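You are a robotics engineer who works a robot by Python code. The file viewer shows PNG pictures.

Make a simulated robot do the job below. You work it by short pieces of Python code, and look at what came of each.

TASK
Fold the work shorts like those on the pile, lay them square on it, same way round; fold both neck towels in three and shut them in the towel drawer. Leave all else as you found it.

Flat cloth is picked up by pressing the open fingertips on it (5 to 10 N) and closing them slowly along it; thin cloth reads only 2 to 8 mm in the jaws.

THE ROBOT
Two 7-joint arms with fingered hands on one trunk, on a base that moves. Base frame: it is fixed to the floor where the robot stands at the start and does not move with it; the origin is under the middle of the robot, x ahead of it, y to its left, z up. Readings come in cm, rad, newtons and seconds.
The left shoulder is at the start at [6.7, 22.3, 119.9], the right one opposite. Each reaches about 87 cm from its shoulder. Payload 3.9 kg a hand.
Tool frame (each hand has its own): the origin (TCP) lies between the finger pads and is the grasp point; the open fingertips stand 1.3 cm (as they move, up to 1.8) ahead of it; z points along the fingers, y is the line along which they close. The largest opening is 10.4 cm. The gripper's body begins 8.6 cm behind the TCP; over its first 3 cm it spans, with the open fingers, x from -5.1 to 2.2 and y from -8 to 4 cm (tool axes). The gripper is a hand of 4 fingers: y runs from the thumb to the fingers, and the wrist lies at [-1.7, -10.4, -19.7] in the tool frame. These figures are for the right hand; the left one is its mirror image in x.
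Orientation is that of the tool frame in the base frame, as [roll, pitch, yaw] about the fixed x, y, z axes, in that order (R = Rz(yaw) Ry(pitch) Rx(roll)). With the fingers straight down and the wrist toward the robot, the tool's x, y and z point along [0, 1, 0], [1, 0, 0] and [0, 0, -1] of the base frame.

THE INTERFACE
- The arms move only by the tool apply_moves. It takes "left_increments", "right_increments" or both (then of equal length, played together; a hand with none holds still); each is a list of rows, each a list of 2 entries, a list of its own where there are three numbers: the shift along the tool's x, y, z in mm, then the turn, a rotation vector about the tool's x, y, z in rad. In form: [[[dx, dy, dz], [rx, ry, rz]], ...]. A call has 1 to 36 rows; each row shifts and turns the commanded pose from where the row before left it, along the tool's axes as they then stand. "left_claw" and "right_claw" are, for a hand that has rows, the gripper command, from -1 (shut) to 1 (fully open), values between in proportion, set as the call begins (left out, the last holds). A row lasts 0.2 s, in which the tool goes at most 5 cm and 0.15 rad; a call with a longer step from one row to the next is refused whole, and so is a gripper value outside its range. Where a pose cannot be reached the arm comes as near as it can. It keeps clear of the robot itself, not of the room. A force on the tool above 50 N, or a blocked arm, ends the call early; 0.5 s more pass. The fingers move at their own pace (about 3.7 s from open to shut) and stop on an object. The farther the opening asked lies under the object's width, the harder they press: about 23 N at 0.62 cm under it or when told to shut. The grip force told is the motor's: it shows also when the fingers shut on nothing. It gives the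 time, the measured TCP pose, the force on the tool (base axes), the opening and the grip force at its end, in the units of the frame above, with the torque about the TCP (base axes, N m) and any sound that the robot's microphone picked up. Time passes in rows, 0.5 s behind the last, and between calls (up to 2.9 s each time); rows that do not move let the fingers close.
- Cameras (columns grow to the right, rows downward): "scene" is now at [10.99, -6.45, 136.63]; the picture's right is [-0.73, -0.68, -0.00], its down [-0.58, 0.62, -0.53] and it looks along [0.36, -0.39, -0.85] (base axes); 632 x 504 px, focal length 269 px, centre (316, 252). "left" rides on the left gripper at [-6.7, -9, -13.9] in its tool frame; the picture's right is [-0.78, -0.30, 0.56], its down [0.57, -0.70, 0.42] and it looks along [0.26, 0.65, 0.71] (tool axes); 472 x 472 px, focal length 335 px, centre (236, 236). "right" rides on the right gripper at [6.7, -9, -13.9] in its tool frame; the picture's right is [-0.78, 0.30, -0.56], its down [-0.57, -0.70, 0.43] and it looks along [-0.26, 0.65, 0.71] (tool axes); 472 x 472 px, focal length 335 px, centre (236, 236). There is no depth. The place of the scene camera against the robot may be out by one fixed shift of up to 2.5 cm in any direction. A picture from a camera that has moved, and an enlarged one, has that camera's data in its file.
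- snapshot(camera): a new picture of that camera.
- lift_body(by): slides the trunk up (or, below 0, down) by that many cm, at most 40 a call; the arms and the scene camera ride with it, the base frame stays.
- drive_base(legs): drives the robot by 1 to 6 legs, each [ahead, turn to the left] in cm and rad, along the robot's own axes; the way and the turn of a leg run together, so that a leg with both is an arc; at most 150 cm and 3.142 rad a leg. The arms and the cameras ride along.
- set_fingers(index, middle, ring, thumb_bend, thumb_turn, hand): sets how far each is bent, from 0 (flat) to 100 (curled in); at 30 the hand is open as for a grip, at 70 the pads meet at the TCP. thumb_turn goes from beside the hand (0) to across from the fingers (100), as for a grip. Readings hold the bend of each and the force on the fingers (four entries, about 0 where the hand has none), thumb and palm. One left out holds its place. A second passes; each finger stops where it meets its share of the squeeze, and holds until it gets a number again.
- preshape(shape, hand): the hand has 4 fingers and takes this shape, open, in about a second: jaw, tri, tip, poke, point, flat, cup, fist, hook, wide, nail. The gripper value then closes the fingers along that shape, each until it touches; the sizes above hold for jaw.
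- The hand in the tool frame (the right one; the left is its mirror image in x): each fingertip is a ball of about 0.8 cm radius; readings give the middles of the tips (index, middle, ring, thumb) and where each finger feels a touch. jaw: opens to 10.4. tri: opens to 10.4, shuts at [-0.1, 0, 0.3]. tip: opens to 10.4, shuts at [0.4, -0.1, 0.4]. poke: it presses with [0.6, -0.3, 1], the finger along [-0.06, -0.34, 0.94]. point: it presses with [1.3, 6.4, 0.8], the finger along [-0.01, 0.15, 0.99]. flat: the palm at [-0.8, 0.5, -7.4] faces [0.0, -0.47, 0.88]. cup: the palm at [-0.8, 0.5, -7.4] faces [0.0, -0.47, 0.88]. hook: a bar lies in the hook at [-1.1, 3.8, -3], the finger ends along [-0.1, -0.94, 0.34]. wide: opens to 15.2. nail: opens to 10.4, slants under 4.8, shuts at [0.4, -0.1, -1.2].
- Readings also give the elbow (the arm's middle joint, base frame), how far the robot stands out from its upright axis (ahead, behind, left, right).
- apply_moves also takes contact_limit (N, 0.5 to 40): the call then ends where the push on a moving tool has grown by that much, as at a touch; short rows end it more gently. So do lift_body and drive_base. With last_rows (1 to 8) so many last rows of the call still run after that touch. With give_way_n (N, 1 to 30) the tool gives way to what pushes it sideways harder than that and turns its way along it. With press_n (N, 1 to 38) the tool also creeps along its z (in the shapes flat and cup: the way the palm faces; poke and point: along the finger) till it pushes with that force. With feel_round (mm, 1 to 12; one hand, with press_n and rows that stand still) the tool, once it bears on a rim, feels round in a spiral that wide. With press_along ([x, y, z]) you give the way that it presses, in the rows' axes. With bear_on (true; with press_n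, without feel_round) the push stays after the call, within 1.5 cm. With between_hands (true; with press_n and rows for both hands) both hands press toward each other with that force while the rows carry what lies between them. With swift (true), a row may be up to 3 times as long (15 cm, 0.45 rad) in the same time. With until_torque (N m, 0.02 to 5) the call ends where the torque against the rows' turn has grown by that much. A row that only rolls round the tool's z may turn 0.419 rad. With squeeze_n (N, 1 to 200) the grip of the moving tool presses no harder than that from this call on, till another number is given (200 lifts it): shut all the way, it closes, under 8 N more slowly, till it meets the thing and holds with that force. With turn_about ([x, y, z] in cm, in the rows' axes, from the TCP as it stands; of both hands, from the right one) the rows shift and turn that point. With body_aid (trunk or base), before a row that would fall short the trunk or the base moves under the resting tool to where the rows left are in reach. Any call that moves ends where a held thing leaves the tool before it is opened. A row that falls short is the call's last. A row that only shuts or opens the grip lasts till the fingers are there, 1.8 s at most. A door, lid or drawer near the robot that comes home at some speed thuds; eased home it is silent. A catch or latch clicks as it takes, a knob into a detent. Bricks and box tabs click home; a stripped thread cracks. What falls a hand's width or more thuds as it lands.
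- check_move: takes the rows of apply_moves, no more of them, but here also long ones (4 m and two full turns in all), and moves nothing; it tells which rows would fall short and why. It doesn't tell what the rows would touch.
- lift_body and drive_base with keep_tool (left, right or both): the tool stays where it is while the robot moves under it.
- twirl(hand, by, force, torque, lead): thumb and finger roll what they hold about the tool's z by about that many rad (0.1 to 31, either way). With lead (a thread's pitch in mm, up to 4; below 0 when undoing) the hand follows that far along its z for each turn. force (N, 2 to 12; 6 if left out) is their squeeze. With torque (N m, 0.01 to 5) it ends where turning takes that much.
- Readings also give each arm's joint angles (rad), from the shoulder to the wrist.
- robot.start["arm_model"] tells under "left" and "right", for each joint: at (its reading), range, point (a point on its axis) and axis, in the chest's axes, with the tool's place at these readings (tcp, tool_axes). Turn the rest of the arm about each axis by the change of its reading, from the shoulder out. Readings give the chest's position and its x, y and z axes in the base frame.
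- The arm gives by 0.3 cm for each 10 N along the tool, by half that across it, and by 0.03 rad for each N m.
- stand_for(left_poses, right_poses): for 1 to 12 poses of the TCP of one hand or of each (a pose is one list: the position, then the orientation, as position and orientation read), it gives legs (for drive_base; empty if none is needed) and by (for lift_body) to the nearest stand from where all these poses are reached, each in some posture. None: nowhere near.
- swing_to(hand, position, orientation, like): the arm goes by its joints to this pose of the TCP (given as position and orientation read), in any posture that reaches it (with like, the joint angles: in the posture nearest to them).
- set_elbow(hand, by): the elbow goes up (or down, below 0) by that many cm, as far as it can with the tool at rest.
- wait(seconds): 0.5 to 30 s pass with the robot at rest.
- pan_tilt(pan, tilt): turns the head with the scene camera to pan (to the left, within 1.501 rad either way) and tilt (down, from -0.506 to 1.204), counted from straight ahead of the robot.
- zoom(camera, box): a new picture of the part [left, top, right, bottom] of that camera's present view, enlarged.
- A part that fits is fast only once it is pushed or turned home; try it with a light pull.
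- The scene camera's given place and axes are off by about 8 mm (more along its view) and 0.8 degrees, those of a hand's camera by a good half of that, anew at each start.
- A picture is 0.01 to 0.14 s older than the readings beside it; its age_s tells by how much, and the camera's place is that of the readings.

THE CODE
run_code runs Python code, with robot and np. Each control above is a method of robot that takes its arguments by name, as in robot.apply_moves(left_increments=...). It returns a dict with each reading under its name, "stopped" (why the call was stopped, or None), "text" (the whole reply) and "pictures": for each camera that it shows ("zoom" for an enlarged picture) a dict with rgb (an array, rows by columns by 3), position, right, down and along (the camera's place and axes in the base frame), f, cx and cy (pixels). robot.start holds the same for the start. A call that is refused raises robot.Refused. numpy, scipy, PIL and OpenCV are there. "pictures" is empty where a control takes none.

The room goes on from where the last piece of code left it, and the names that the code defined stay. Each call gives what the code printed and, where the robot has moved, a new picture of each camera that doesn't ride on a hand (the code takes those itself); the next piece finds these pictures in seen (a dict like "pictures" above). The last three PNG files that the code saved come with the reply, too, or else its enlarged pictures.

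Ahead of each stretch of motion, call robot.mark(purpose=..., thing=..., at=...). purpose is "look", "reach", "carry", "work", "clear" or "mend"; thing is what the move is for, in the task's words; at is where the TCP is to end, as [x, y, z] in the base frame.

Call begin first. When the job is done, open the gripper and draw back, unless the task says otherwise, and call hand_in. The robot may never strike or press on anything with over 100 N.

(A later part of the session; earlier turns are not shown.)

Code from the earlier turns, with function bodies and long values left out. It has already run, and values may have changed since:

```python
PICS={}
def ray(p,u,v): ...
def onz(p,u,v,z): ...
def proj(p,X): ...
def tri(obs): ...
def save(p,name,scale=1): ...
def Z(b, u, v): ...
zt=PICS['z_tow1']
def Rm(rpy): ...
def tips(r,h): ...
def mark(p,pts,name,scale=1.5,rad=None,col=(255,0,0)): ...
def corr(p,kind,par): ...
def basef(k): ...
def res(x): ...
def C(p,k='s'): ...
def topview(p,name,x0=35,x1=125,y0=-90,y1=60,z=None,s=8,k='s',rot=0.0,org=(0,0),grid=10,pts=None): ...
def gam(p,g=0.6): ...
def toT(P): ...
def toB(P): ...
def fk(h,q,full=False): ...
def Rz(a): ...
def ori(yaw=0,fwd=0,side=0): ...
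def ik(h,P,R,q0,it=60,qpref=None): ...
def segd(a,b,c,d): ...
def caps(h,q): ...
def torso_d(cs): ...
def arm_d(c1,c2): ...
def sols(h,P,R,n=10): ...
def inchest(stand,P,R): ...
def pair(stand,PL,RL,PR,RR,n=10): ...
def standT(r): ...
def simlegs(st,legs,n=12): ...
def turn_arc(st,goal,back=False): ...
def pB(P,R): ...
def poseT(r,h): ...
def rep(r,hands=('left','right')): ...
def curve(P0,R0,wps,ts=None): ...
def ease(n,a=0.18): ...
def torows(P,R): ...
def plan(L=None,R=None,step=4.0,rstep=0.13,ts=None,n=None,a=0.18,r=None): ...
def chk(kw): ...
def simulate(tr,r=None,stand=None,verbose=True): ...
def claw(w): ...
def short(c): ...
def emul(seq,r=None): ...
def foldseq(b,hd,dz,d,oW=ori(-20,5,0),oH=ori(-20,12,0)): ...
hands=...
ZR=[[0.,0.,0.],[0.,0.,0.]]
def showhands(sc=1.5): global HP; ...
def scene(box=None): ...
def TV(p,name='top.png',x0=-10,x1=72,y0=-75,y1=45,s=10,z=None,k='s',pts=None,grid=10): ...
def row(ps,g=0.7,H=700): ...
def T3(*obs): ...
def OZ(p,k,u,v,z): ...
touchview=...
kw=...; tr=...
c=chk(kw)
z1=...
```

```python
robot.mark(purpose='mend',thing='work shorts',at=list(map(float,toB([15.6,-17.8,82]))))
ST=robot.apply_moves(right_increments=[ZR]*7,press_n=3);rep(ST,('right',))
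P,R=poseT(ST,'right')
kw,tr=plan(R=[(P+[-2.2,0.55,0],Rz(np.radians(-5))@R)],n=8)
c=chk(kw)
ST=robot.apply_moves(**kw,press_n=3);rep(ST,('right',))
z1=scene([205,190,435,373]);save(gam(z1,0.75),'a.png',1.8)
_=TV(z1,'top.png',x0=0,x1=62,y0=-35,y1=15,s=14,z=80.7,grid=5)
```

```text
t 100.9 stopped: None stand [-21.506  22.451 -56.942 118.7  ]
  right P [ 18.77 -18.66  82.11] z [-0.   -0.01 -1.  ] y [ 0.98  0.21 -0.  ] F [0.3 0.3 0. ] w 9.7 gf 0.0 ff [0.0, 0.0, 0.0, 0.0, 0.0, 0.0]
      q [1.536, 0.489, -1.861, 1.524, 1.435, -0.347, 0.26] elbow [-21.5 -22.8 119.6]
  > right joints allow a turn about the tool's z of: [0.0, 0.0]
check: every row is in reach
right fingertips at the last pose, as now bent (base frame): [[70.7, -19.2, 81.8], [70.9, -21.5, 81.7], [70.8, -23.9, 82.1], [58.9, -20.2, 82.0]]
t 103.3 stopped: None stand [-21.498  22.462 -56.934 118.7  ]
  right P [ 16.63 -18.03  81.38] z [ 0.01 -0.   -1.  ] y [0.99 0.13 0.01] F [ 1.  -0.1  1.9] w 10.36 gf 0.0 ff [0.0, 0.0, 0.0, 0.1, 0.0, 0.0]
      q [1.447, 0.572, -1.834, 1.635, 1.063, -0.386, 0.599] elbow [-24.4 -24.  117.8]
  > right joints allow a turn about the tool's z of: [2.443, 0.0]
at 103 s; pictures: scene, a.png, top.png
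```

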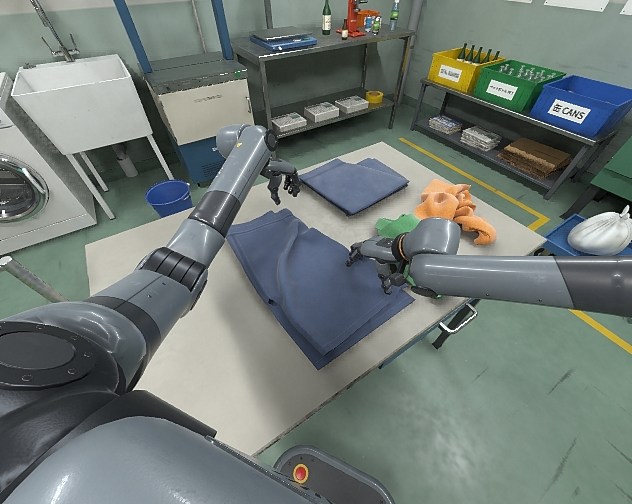

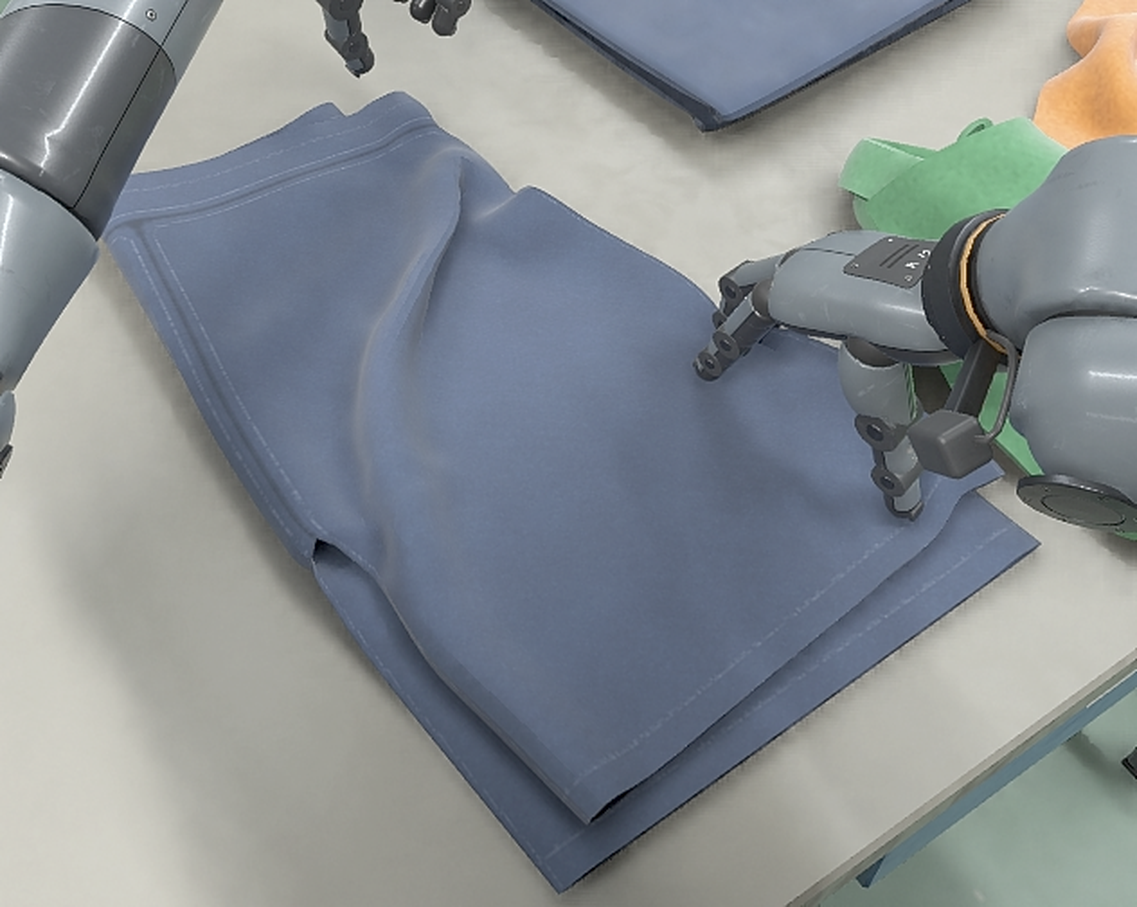

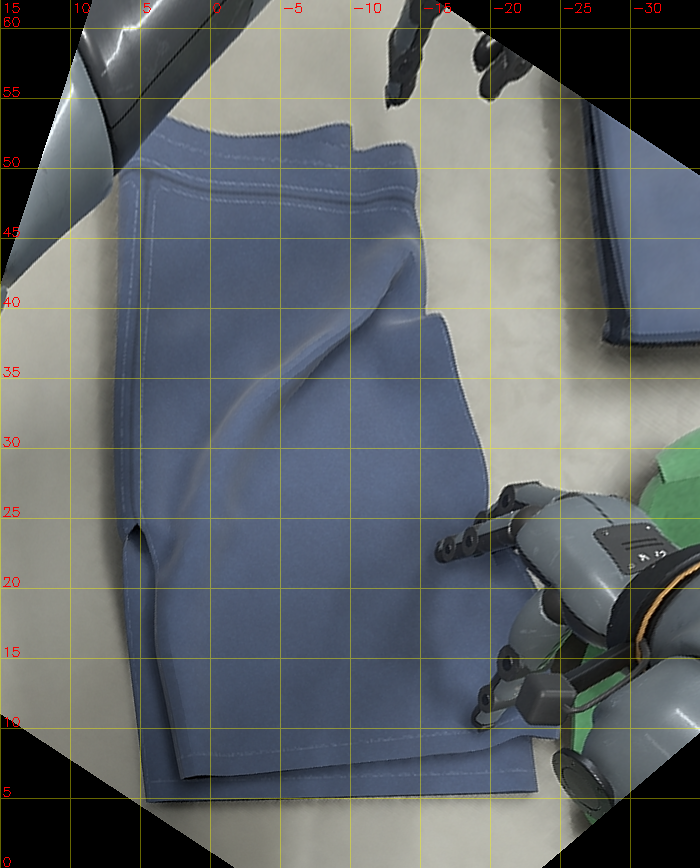

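```python
robot.mark(purpose='mend',thing='work shorts',at=list(map(float,toB([48.6,-8.5,81.5]))))
kw,tr=plan(L=[([48.8,-9.5,85],None),([48.6,-8.3,82.3],None)],step=1.5)
ST=robot.apply_moves(**kw)
ST=robot.apply_moves(left_increments=[ZR]*6,press_n=9,bear_on=True);rep(ST)
robot.mark(purpose='mend',thing='work shorts',at=list(map(float,toB([13.6,-17.3,81.4]))))
P,R=poseT(ST,'right')
kw,tr=plan(R=[(P+[-3.2,0.7,0],Rz(np.radians(-7))@R)],n=10)
c=chk(kw)
ST=robot.apply_moves(**kw,press_n=3.5);rep(ST)
z1=scene([205,190,435,373]);save(gam(z1,0.75),'a.png',1.8)
_=TV(z1,'top.png',x0=0,x1=62,y0=-35,y1=15,s=14,z=80.5,grid=5)
```

```text
t 107.3 stopped: None stand [-21.642  22.552 -56.934 118.72 ]
  left P [48.65 -8.39 81.36] z [ 0.  0. -1.] y [ 0.21 -0.98 -0.  ] F [-0.6  0.7  8.5] w 4.28 gf 0.0 ff [0.0, 0.0, 0.0, 0.0, 0.0, 0.1]
      q [0.412, 0.571, 0.077, 1.311, 0.805, -1.203, -0.475] elbow [21.4 24.5 98. ]
  right P [ 16.54 -18.05  81.42] z [ 0.01 -0.   -1.  ] y [0.99 0.13 0.01] F [0.9 0.2 2.4] w 8.96 gf 0.1 ff [0.1, 0.0, 0.1, 0.0, 0.0, 0.1]
      q [1.447, 0.572, -1.836, 1.632, 1.066, -0.384, 0.595] elbow [-24.4 -24.  117.8]
  > left joints allow a turn about the tool's z of: [0.698, -2.443]
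check: every row is in reach
right fingertips at the last pose, as now bent (base frame): [[67.9, -18.8, 81.0], [67.5, -21.0, 80.9], [67.3, -23.4, 81.3], [56.4, -18.3, 81.2]]
t 110.2 stopped: None stand [-21.645  22.572 -56.934 118.72 ]
  left P [48.62 -8.4  81.33] z [ 0.  0. -1.] y [ 0.21 -0.98 -0.  ] F [-0.9  1.1  8.3] w 4.36 gf 0.1 ff [0.0, 0.0, 0.0, 0.0, 0.0, 0.0]
      q [0.412, 0.571, 0.075, 1.311, 0.803, -1.203, -0.473] elbow [21.4 24.5 98. ]
  right P [ 13.33 -17.36  81.44] z [ 0.   -0.01 -1.  ] y [1.   0.01 0.  ] F [1.8 0.1 3. ] w 8.96 gf 0.0 ff [0.1, 0.1, 0.0, 0.0, 0.0, 0.0]
      q [1.323, 0.682, -1.754, 1.78, 0.782, -0.522, 0.831] elbow [-28.5 -25.  115.6]
  > right joints allow a turn about the tool's z of: [2.793, -0.175]
at 111 s; pictures: scene, a.png, top.png
```

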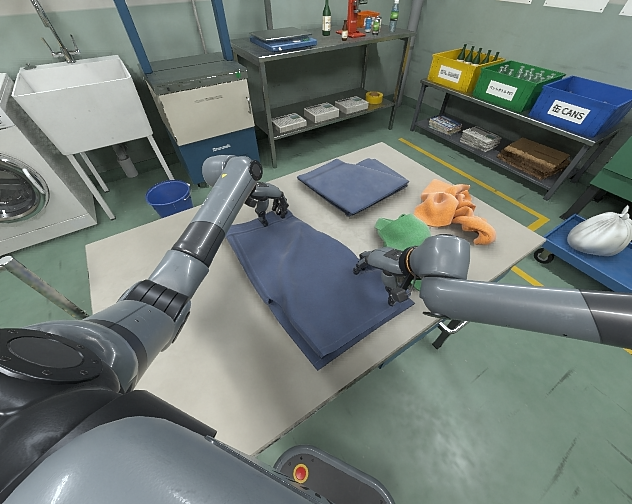

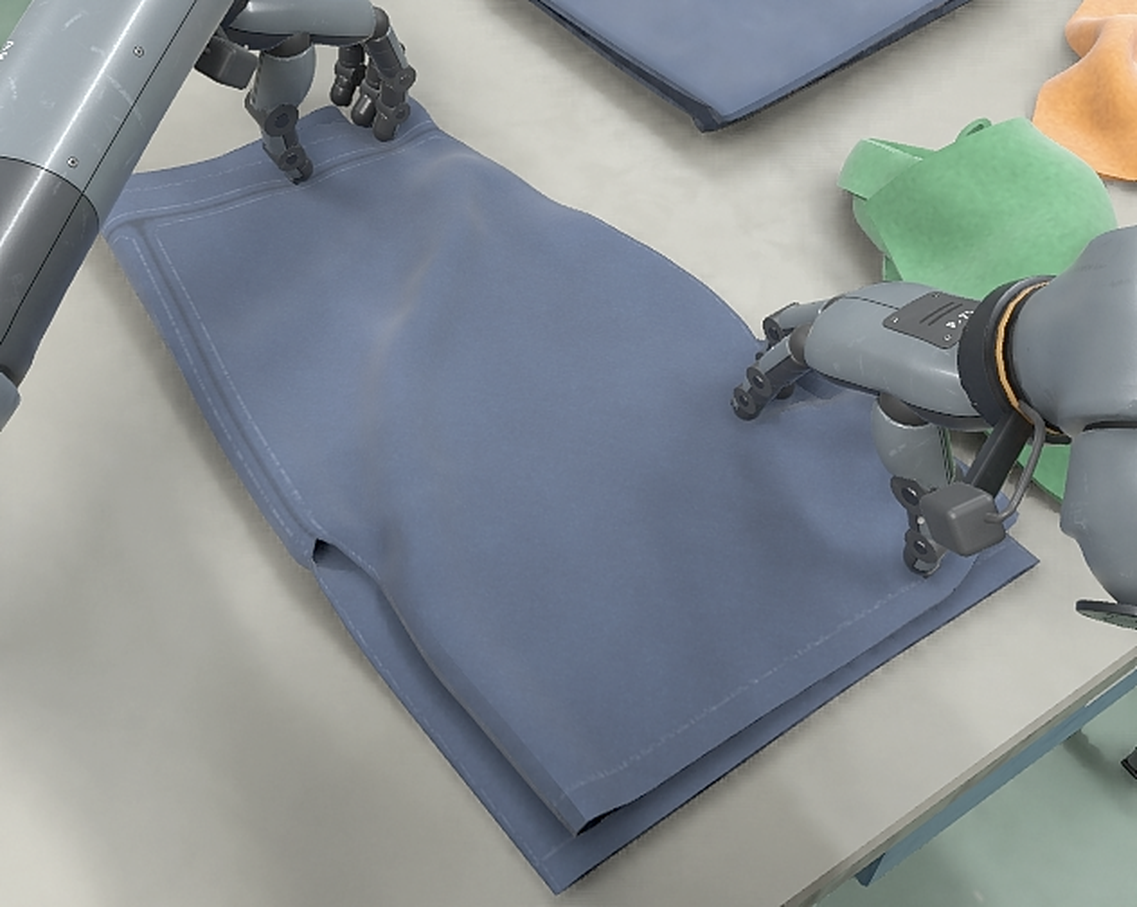

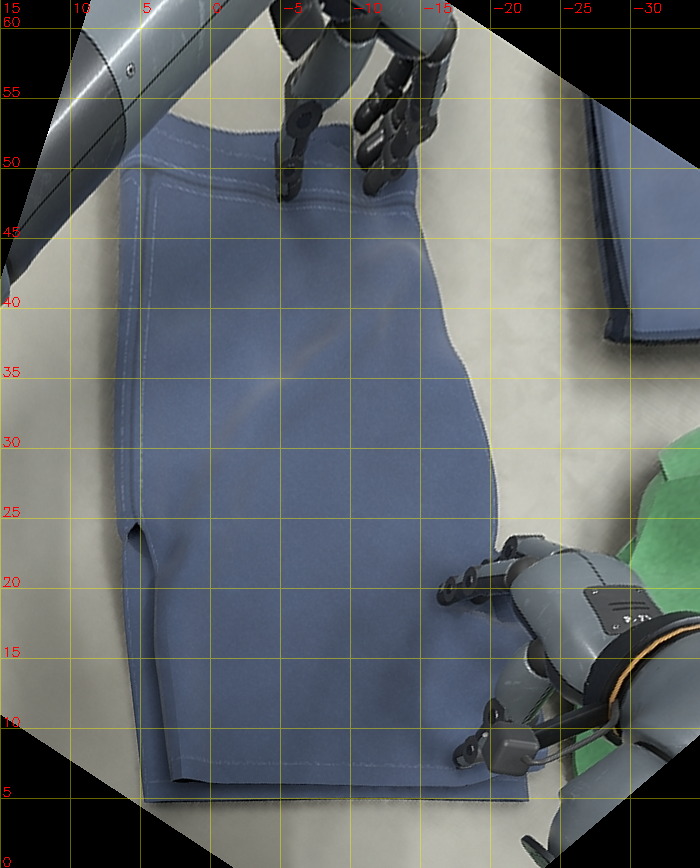

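```python
robot.mark(purpose='mend',thing='work shorts',at=list(map(float,toB([49.3,-14.3,81.2]))))
kw,tr=plan(L=[([48.7,-8.8,83.3],None),([49.2,-13.6,83.6],None),([49.3,-14.3,82.0],None)],step=1.3)
ST=robot.apply_moves(**kw)
ST=robot.apply_moves(left_increments=[ZR]*6,press_n=6);rep(ST,('left',))
showhands()
n=8
ST=robot.apply_moves(left_increments=[[[0.,-19/n,0.],[0.,0.,0.]]]*n+[ZR]*4,press_n=6,left_claw=-1);rep(ST)
print(toT(tips(ST,'left')).round(2))
zl=robot.zoom(camera='left',box=[130,200,390,460])['pictures']['zoom']
z1=scene([230,180,330,260]);save(row([zl,z1]),'a.png')
```

```text
t 115.7 stopped: None stand [-21.593  22.559 -56.942 118.7  ]
  left P [ 49.34 -14.27  81.25] z [ 0.01  0.01 -1.  ] y [ 0.21 -0.98 -0.01] F [0.7 0.2 5.8] w 4.22 gf 0.0 ff [0.0, 0.1, 0.0, 0.1, 0.0, 0.1]
      q [0.606, 0.534, -0.012, 1.066, 0.777, -1.126, -0.48] elbow [ 22.2  19.2 100.6]
  > left joints allow a turn about the tool's z of: [0.349, -1.92]
t 119.5 stopped: None stand [-21.601  22.548 -56.942 118.7  ]
  left P [ 48.91 -12.43  81.24] z [ 0.01  0.   -1.  ] y [ 0.21 -0.98 -0.  ] F [-0.5 -0.6  5.1] w 0.0 gf 22.8 ff [0.0, 0.0, 0.1, 0.0, 0.0, 0.0]
      q [0.531, 0.546, 0.014, 1.168, 0.78, -1.152, -0.466] elbow [22.  21.2 99.4]
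  right P [ 13.34 -17.34  81.42] z [ 0.01 -0.01 -1.  ] y [1.   0.01 0.01] F [ 0.7 -0.4  4.9] w 8.9 gf 0.0 ff [0.1, 0.0, 0.2, 0.1, 0.0, 0.0]
      q [1.321, 0.684, -1.752, 1.784, 0.775, -0.522, 0.833] elbow [-28.6 -25.  115.5]
  > left joints allow a turn about the tool's z of: [0.524, -2.094]
[[ 48.31 -12.96  80.8 ]
 [ 50.03 -12.51  80.72]
 [ 51.8  -11.89  81.13]
 [ 48.75 -11.47  80.87]]
at 120 s; pictures: scene, hands.png, a.png
```

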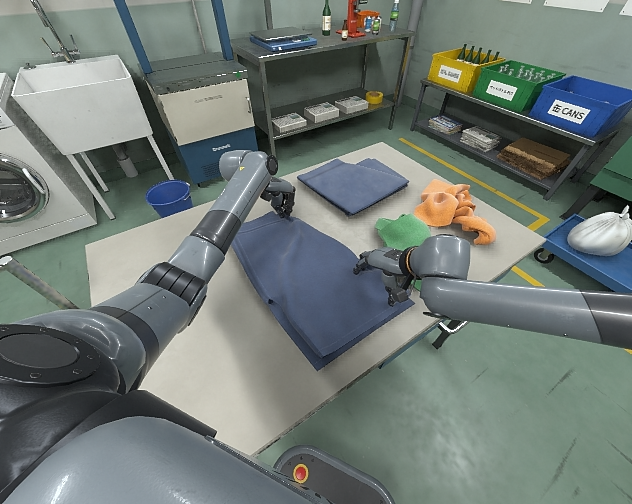

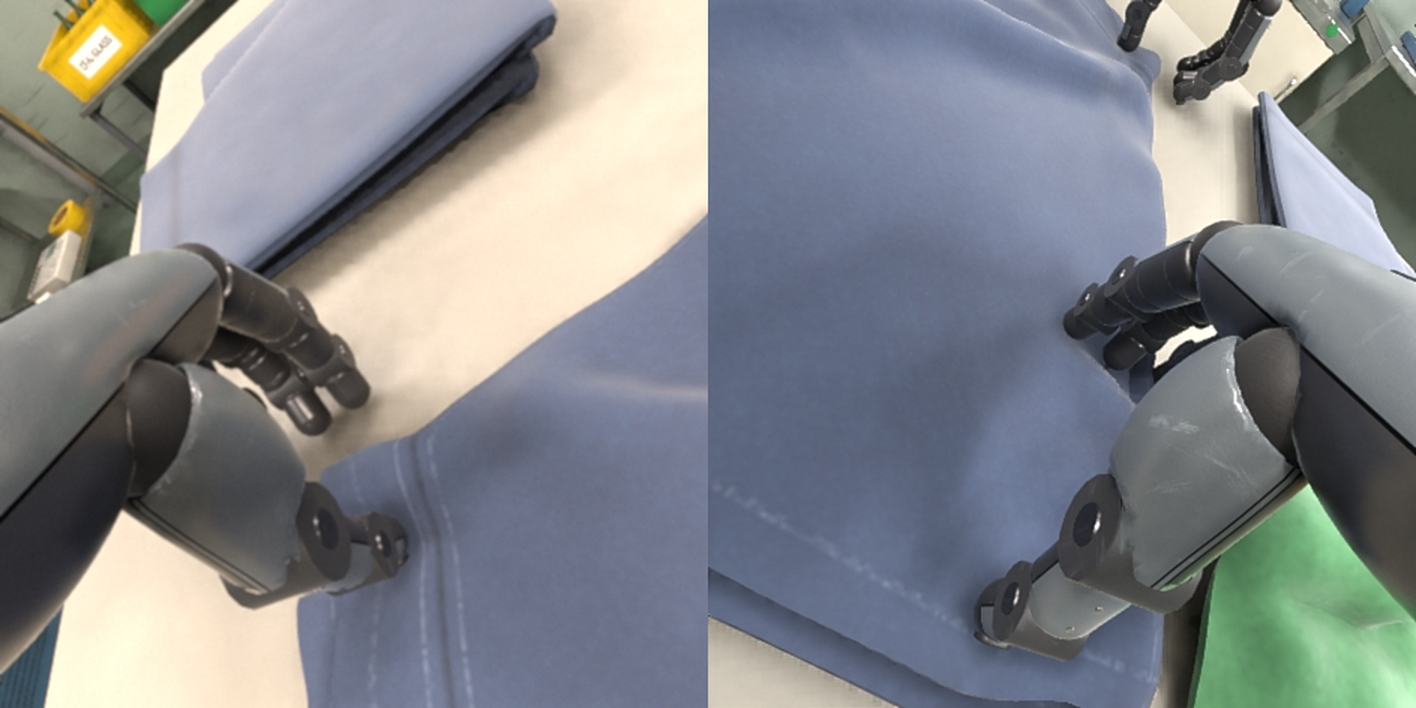

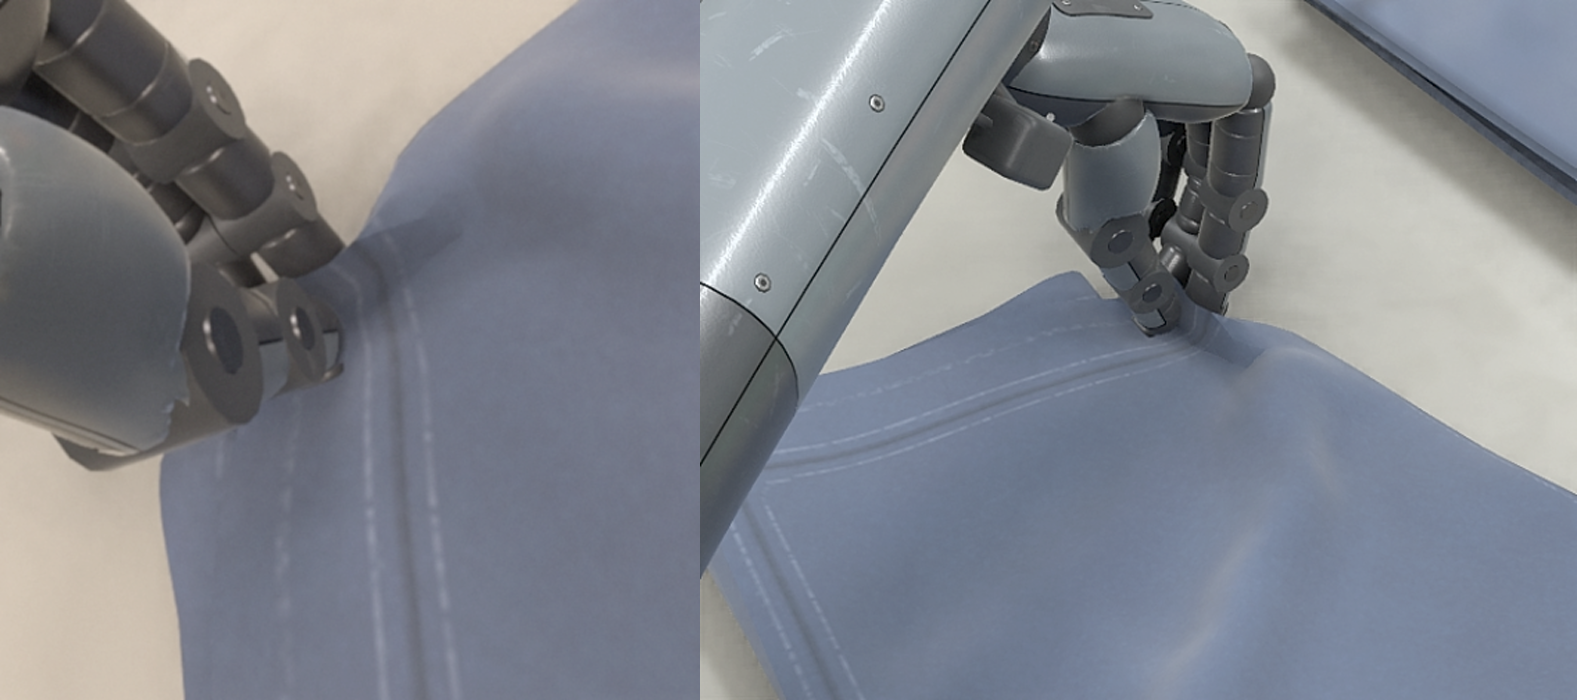

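```python
robot.mark(purpose='mend',thing='work shorts',at=list(map(float,toB([49.2,-9.6,82.2]))))
kw,tr=plan(L=[([47.6,-7.5,86.5],None),([46,-2,88],None),([47.3,-4.5,85],None),([49.1,-9.6,82.2],None)],step=1.6)
c=chk(kw)
ST=robot.apply_moves(**kw,contact_limit=8);rep(ST)
z1=scene([205,180,435,363]);save(gam(z1,0.75),'a.png',1.8)
_=TV(z1,'top.png',x0=0,x1=62,y0=-35,y1=15,s=14,z=80.5,grid=5)
showhands()
```

```text
check: every row is in reach
left fingertips at the last pose, as now bent (base frame): [[97.7, -17.0, 81.4], [99.5, -16.7, 81.3], [101.2, -16.4, 81.7], [98.3, -15.5, 81.6]]
t 130.7 stopped: None stand [-21.549  22.535 -56.934 118.7  ]
  left P [49.1  -9.45 81.94] z [ 0.  0. -1.] y [ 0.21 -0.98 -0.  ] F [-0.6  0.9  1.8] w 0.0 gf 23.0 ff [0.1, 0.0, 0.0, 0.1, 0.1, 0.0]
      q [0.45, 0.578, 0.056, 1.274, 0.806, -1.199, -0.466] elbow [21.8 23.6 98.7]
  right P [ 13.41 -17.33  81.41] z [ 0.01 -0.   -1.  ] y [1.   0.01 0.01] F [1.3 0.4 4.4] w 8.9 gf 0.1 ff [0.0, 0.0, 0.0, 0.1, 0.1, 0.0]
      q [1.316, 0.684, -1.747, 1.784, 0.77, -0.522, 0.84] elbow [-28.6 -25.  115.4]
  > left joints allow a turn about the tool's z of: [0.698, -2.269]
at 132 s; pictures: scene, a.png, top.png, hands.png
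```

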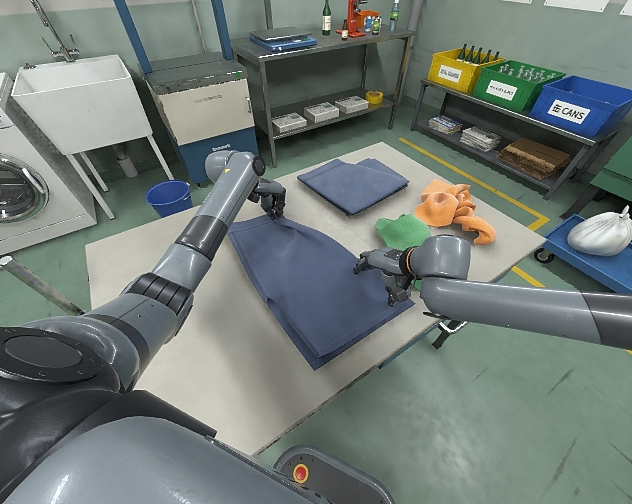

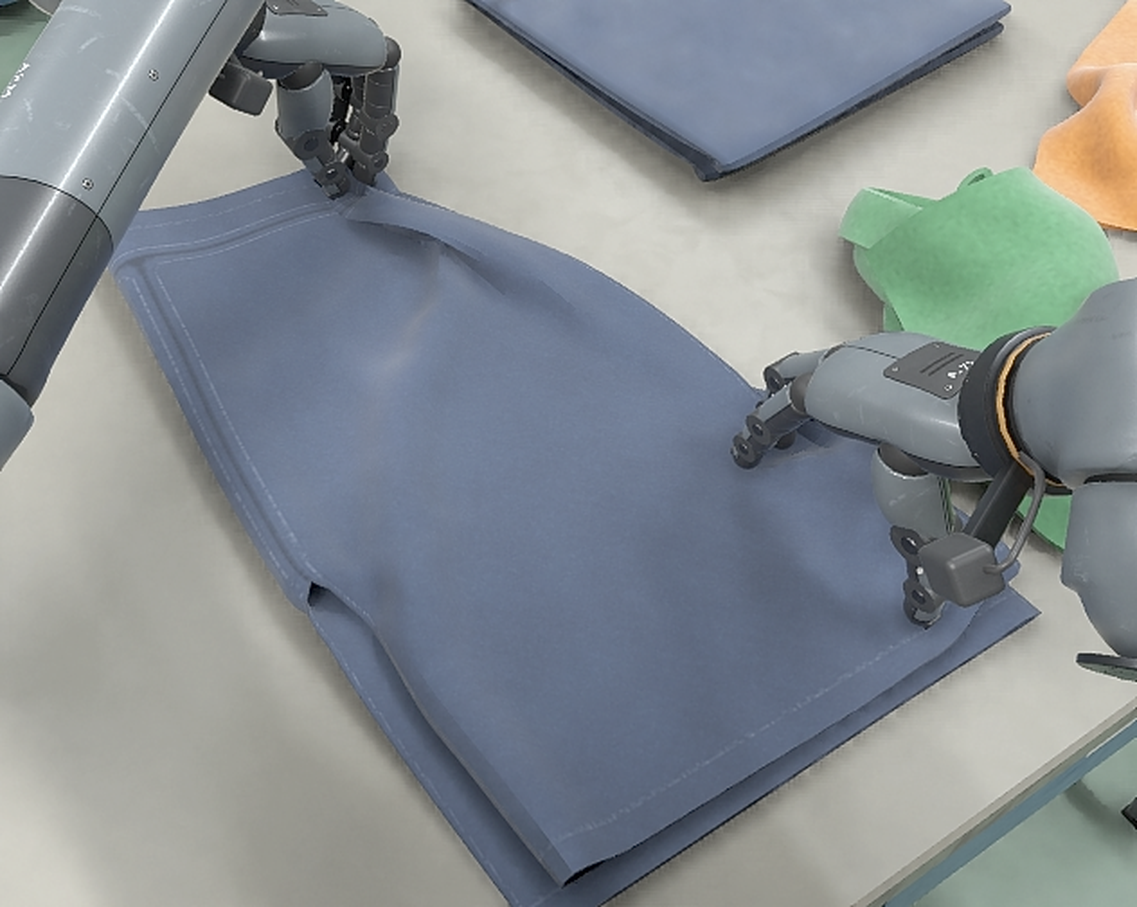

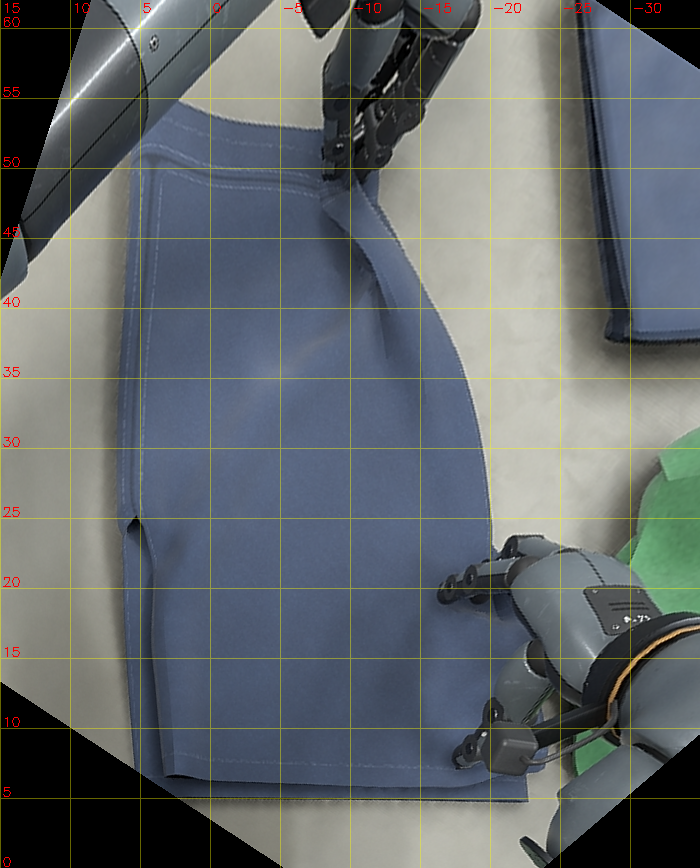

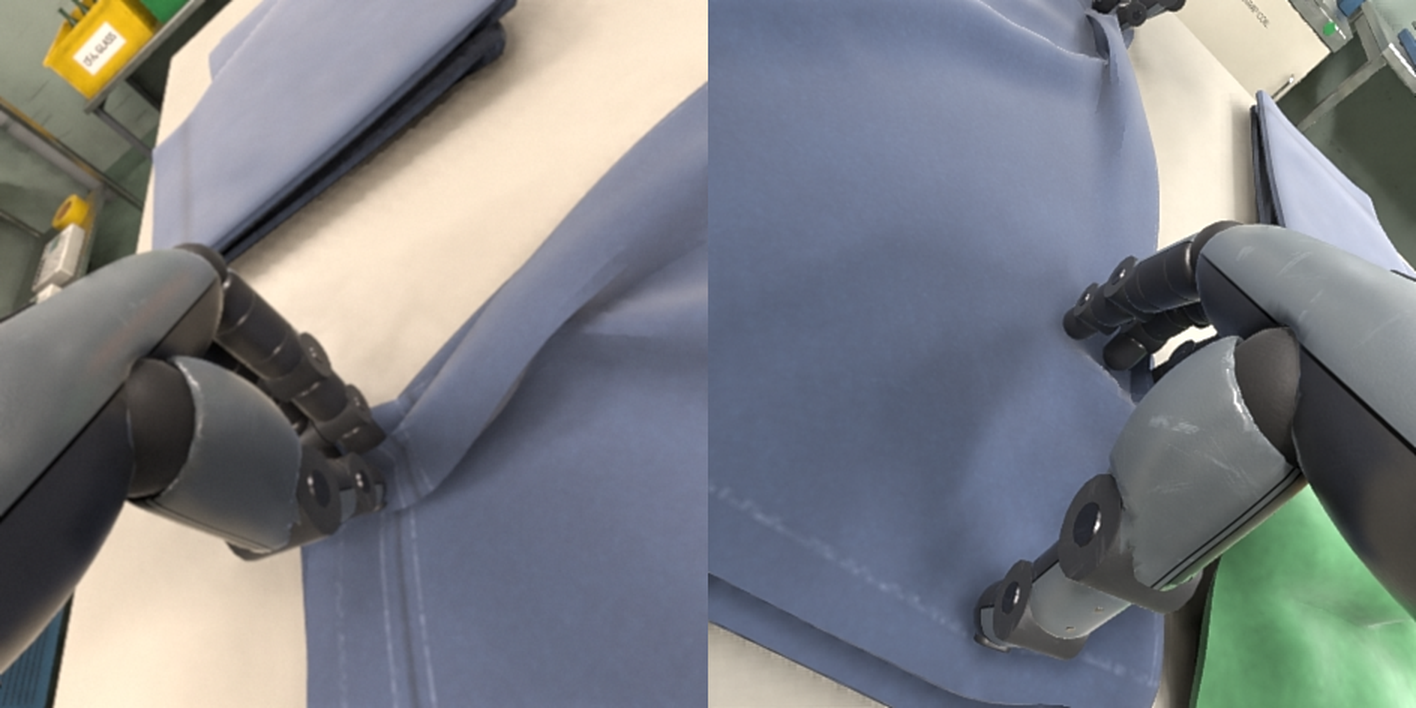

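```python
robot.mark(purpose='clear',thing='work shorts',at=list(map(float,toB([48,-17,90]))))
kw,tr=plan(L=[([49.4,-12.4,82.3],None),([49.8,-16.2,82.2],None),([49,-17,85],ori(-70)),([44,-14,92],ori(-45))],
           R=[([13.4,-17.3,81.5],None),([13.4,-17.3,83],None),([13.4,-18,87],None),([13,-21,93],ori(-8))],ts=[0,.3,.6,.75,1],n=20,a=0)
c=chk(kw)
ST=robot.apply_moves(**kw,left_claw=claw(7),right_claw=claw(8));rep(ST)
z1=scene([205,180,435,375]);save(gam(z1,0.75),'a.png',1.8)
_=TV(z1,'top.png',x0=0,x1=62,y0=-35,y1=15,s=14,z=80.4,grid=5)
showhands()
```

```text
check: every row is in reach
left fingertips at the last pose, as now bent (base frame): [[92.4, -21.0, 91.5], [93.7, -19.7, 91.4], [95.1, -18.6, 91.8], [92.1, -19.4, 91.6]]
right fingertips at the last pose, as now bent (base frame): [[67.0, -23.2, 92.5], [66.4, -25.4, 92.3], [65.7, -27.7, 92.7], [55.6, -21.0, 92.7]]
t 136.1 stopped: stopped in row 15 (right hand): the held thing left the tool; the commanded pose is now the measured one stand [-21.519  22.469 -56.942 118.71 ]
  left P [ 49.19 -17.    84.33] z [-0. -0. -1.] y [ 0.32 -0.95 -0.  ] F [0. 0. 0.] w 7.06 gf 0.0 ff [0.0, 0.1, 0.0, 0.0, 0.0, 0.0]
      q [0.66, 0.517, -0.038, 1.084, 0.681, -1.136, -0.291] elbow [ 22.3  17.6 101.3]
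  right P [ 13.4  -17.85  86.03] z [ 0. -0. -1.] y [1. 0. 0.] F [0.2 0.  0.1] w 7.2 gf 0.1 ff [0.0, 0.0, 0.1, 0.0, 0.1, 0.1]
      q [1.417, 0.745, -1.728, 1.866, 0.909, -0.564, 0.792] elbow [-29.1 -25.5 118.8]
  > left joints allow a turn about the tool's z of: [0.524, -1.745]
  > right joints allow a turn about the tool's z of: [2.618, -0.175]
  > stopped in row 15 (right hand): the held thing left the tool; the commanded pose is now the measured one
at 136 s; pictures: scene, a.png, top.png, hands.png
```

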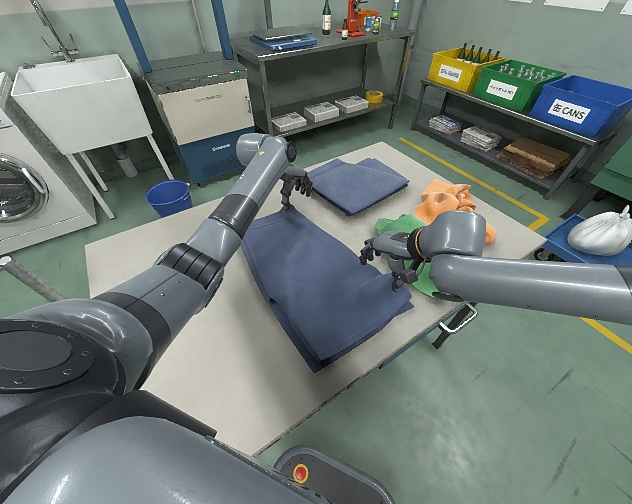

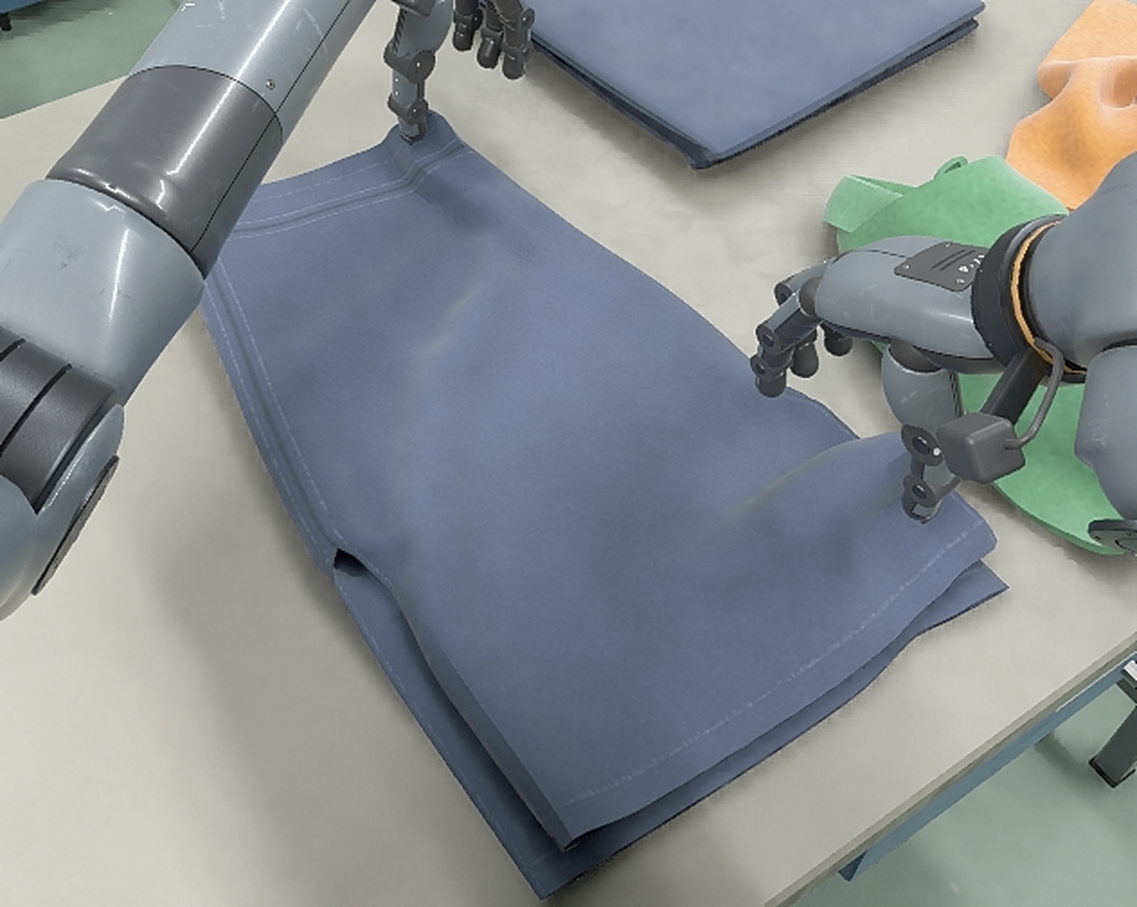

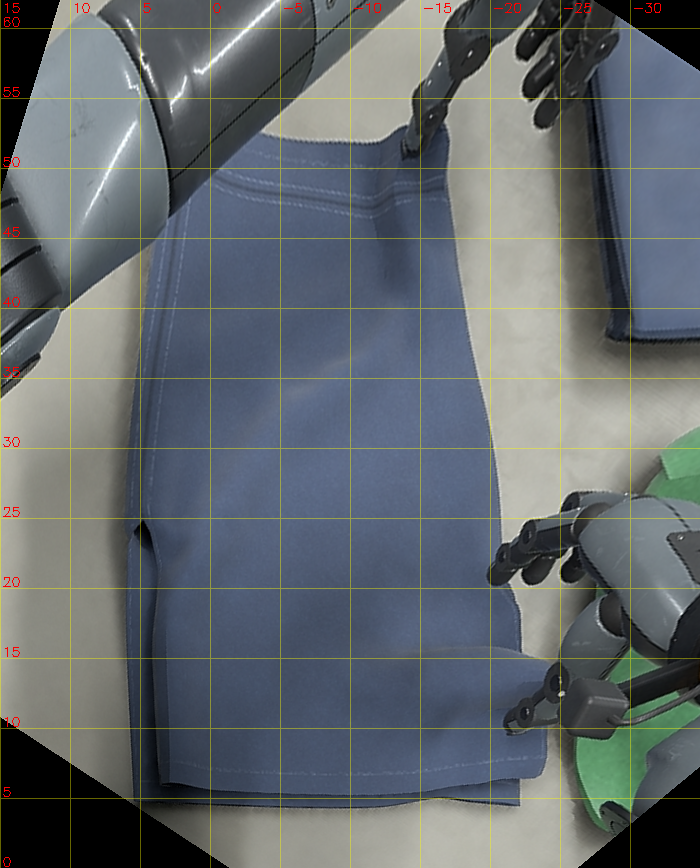

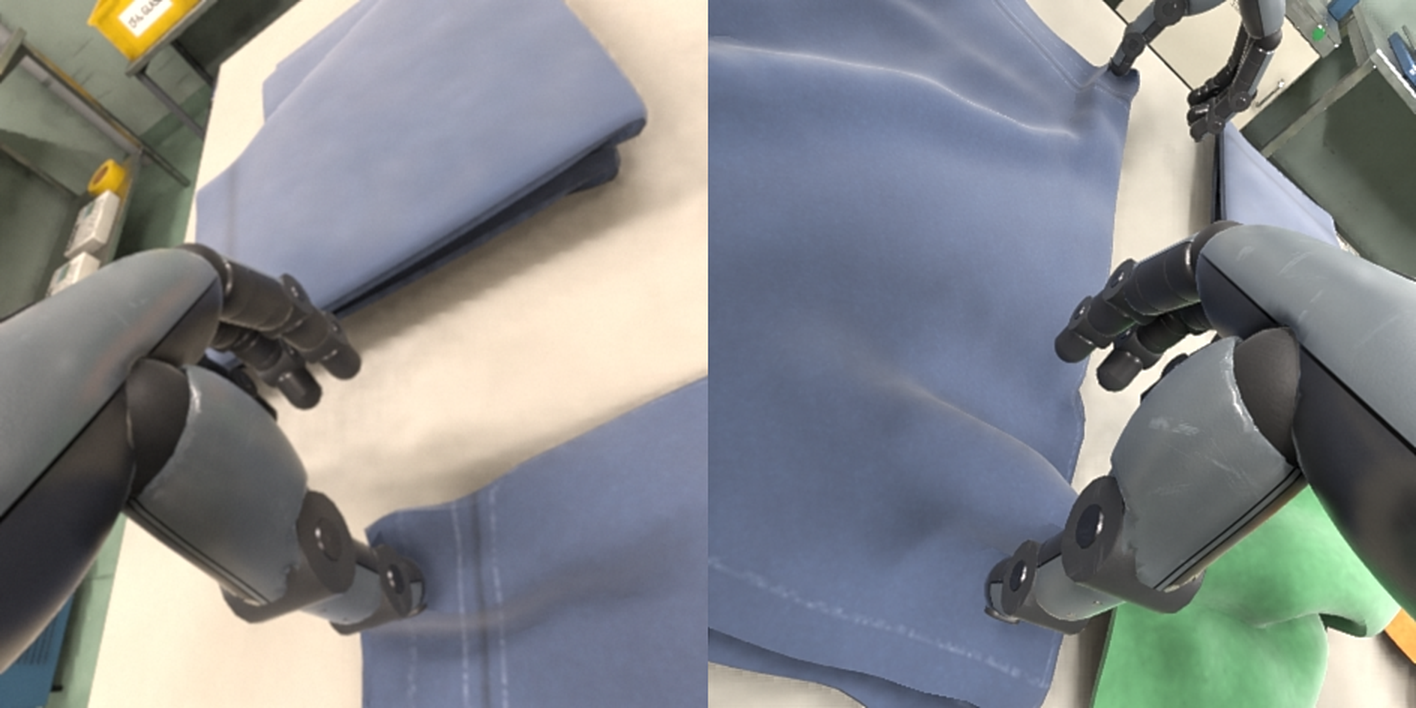

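```python
import time
rep(ST)
zl=robot.zoom(camera='left',box=[190,290,370,470])['pictures']['zoom']
zr=robot.zoom(camera='right',box=[200,0,330,130])['pictures']['zoom']
z2=scene([255,185,325,241]);save(row([zl,zr,z2],H=560),'a.png')
print(toT(tips(ST,'left')).round(2))
```

```text
t 136.1 stopped: stopped in row 15 (right hand): the held thing left the tool; the commanded pose is now the measured one stand [-21.519  22.469 -56.942 118.71 ]
  left P [ 49.19 -17.    84.33] z [-0. -0. -1.] y [ 0.32 -0.95 -0.  ] F [0. 0. 0.] w 7.06 gf 0.0 ff [0.0, 0.1, 0.0, 0.0, 0.0, 0.0]
      q [0.66, 0.517, -0.038, 1.084, 0.681, -1.136, -0.291] elbow [ 22.3  17.6 101.3]
  right P [ 13.4  -17.85  86.03] z [ 0. -0. -1.] y [1. 0. 0.] F [0.2 0.  0.1] w 7.2 gf 0.1 ff [0.0, 0.0, 0.1, 0.0, 0.1, 0.1]
      q [1.417, 0.745, -1.728, 1.866, 0.909, -0.564, 0.792] elbow [-29.1 -25.5 118.8]
  > left joints allow a turn about the tool's z of: [0.524, -1.745]
  > right joints allow a turn about the tool's z of: [2.618, -0.175]
  > stopped in row 15 (right hand): the held thing left the tool; the commanded pose is now the measured one
[[ 49.56 -21.45  83.96]
 [ 51.58 -20.76  83.92]
 [ 53.7  -20.09  84.32]
 [ 47.74 -12.82  84.01]]
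at 136 s; pictures: a.png
```

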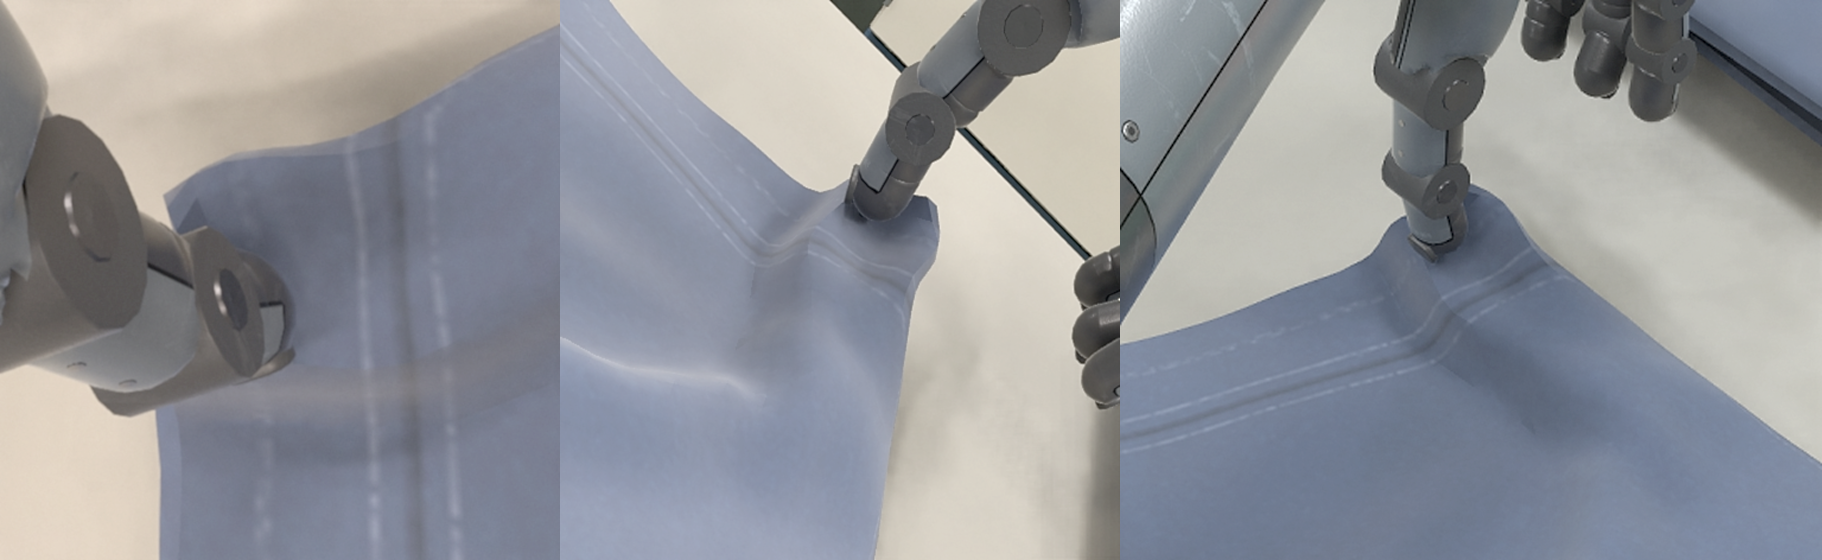

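```python
robot.mark(purpose='clear',thing='work shorts',at=list(map(float,toB([49,-17,88]))))
kw,tr=plan(L=[([49.0,-17,87.8],None)],R=[([13.4,-19,90],None)],step=1.2)
ST=robot.apply_moves(**kw);rep(ST)
zl=robot.zoom(camera='left',box=[190,250,410,470])['pictures']['zoom']
z2=scene([245,175,345,255]);save(row([zl,z2],H=620),'a.png')
```

```text
t 137.5 stopped: None stand [-21.508  22.461 -56.942 118.72 ]
  left P [ 49.05 -17.01  87.8 ] z [-0. -0. -1.] y [ 0.32 -0.95 -0.  ] F [-0.1 -0.  -0.2] w 7.06 gf 0.0 ff [0.0, 0.0, 0.0, 0.1, 0.0, 0.1]
      q [0.668, 0.538, -0.024, 1.157, 0.679, -1.215, -0.255] elbow [ 22.8  17.8 101.8]
  right P [ 13.42 -19.03  90.  ] z [-0. -0. -1.] y [ 1.  0. -0.] F [-0.   0.3  0. ] w 7.7 gf 0.1 ff [0.0, 0.0, 0.0, 0.1, 0.1, 0.0]
      q [1.503, 0.798, -1.705, 1.902, 1.059, -0.581, 0.714] elbow [-29.7 -25.5 121.7]
  > left joints allow a turn about the tool's z of: [0.524, -1.92]
  > right joints allow a turn about the tool's z of: [2.618, -0.175]
at 138 s; pictures: scene, a.png
```

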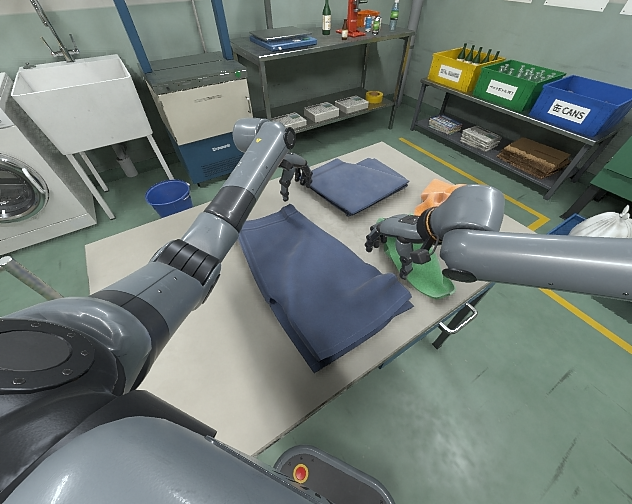

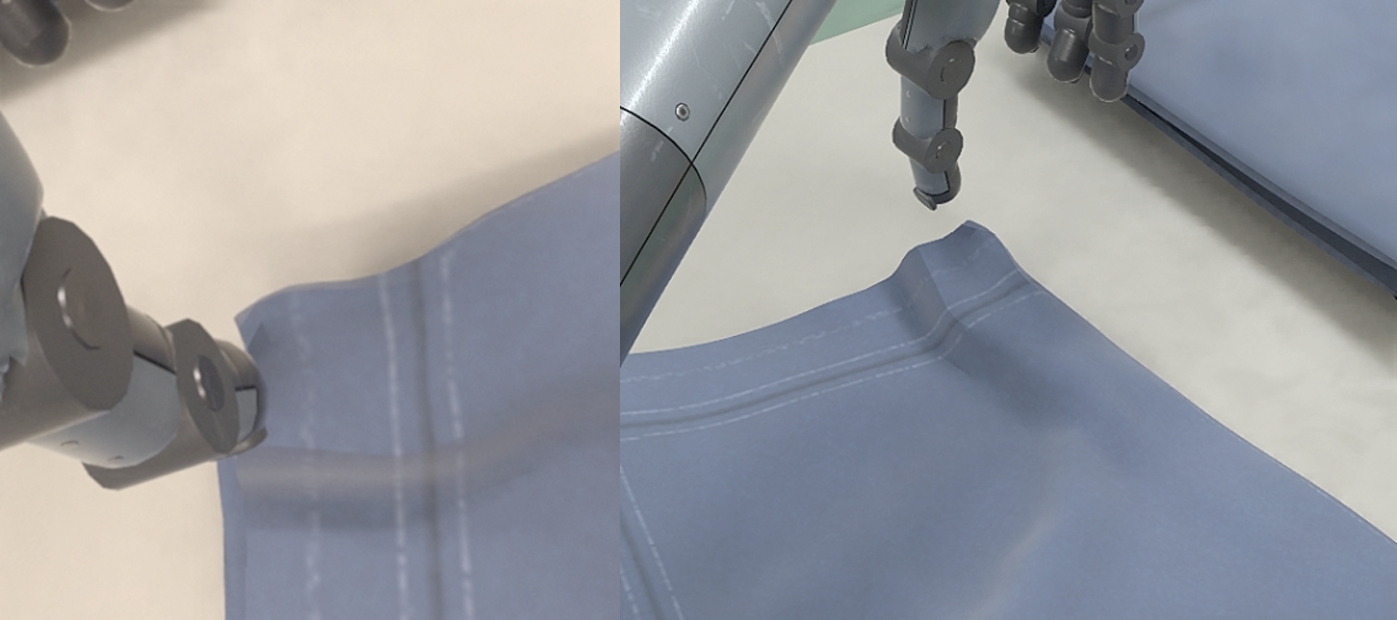

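```python
cur=standT(ST);Rc=Rz(np.radians(cur[2]))
def inrobot(p,R): return (Rc@np.array([p[0],p[1],0.])+[cur[0],cur[1],p[2]],Rc@R)
for z in (69,80,95):
  for nm,Rr in (('left-pointing',ori(90,40,0)),('down',ori(70,0,0))):
    pts=[(40,-25,90),(36,-12,z),(30,-2,z)]+[(x,0,z) for x in np.arange(26,-4,-2)]
    seq=[(cur,None,inrobot(p,Rr)) for p in pts]
    s=emul(seq);import re
    m=re.search(r'row (\d+):',s)
    print(z,nm,(pts[int(m.group(1))-1] if m else None),s[:200])
z1=scene([205,180,435,375]);save(gam(z1,0.75),'a.png',1.8)
zt2=scene([370,170,510,305])
print(T3((zt,'s',165,70),(PICS['s5'],'s',486,186)))
```

```text
69 left-pointing None every row is in reach
69 down (np.int64(4), 0, 69) right hand would fall short: row 15, 16, 17, 18 (row 15: the arm would meet the robot's body; short by 1.7 cm and 0.0 rad; no clear posture reaches th
80 left-pointing None every row is in reach
80 down (np.int64(16), 0, 80) right hand would fall short: row 9, 10, 11, 12, 13, 14, 15, 16, 17, 18 (row 9: the arm would meet the robot's body; short by 2.1 cm and 0.0 rad; no cl
95 left-pointing (np.int64(14), 0, 95) right hand would fall short: row 10, 11, 12, 13, 14, 15, 16, 17, 18 (row 10: joint 4 at its end (1 is at the shoulder); short by 2.1 cm and 0.0 rad; t
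95 down (30, -2, 95) right hand would fall short: row 3, 4, 5, 6, 7, 8, 9, 10, 11, 12, 13, 14, 15, 16, 17, 18 (row 3: joint 3, 7 at its end (1 is at the shoulder); short b
(array([ 20.9, -33. ,  90.4]), array([0.24, 0.24]))
at 138 s; pictures: scene, a.png
```

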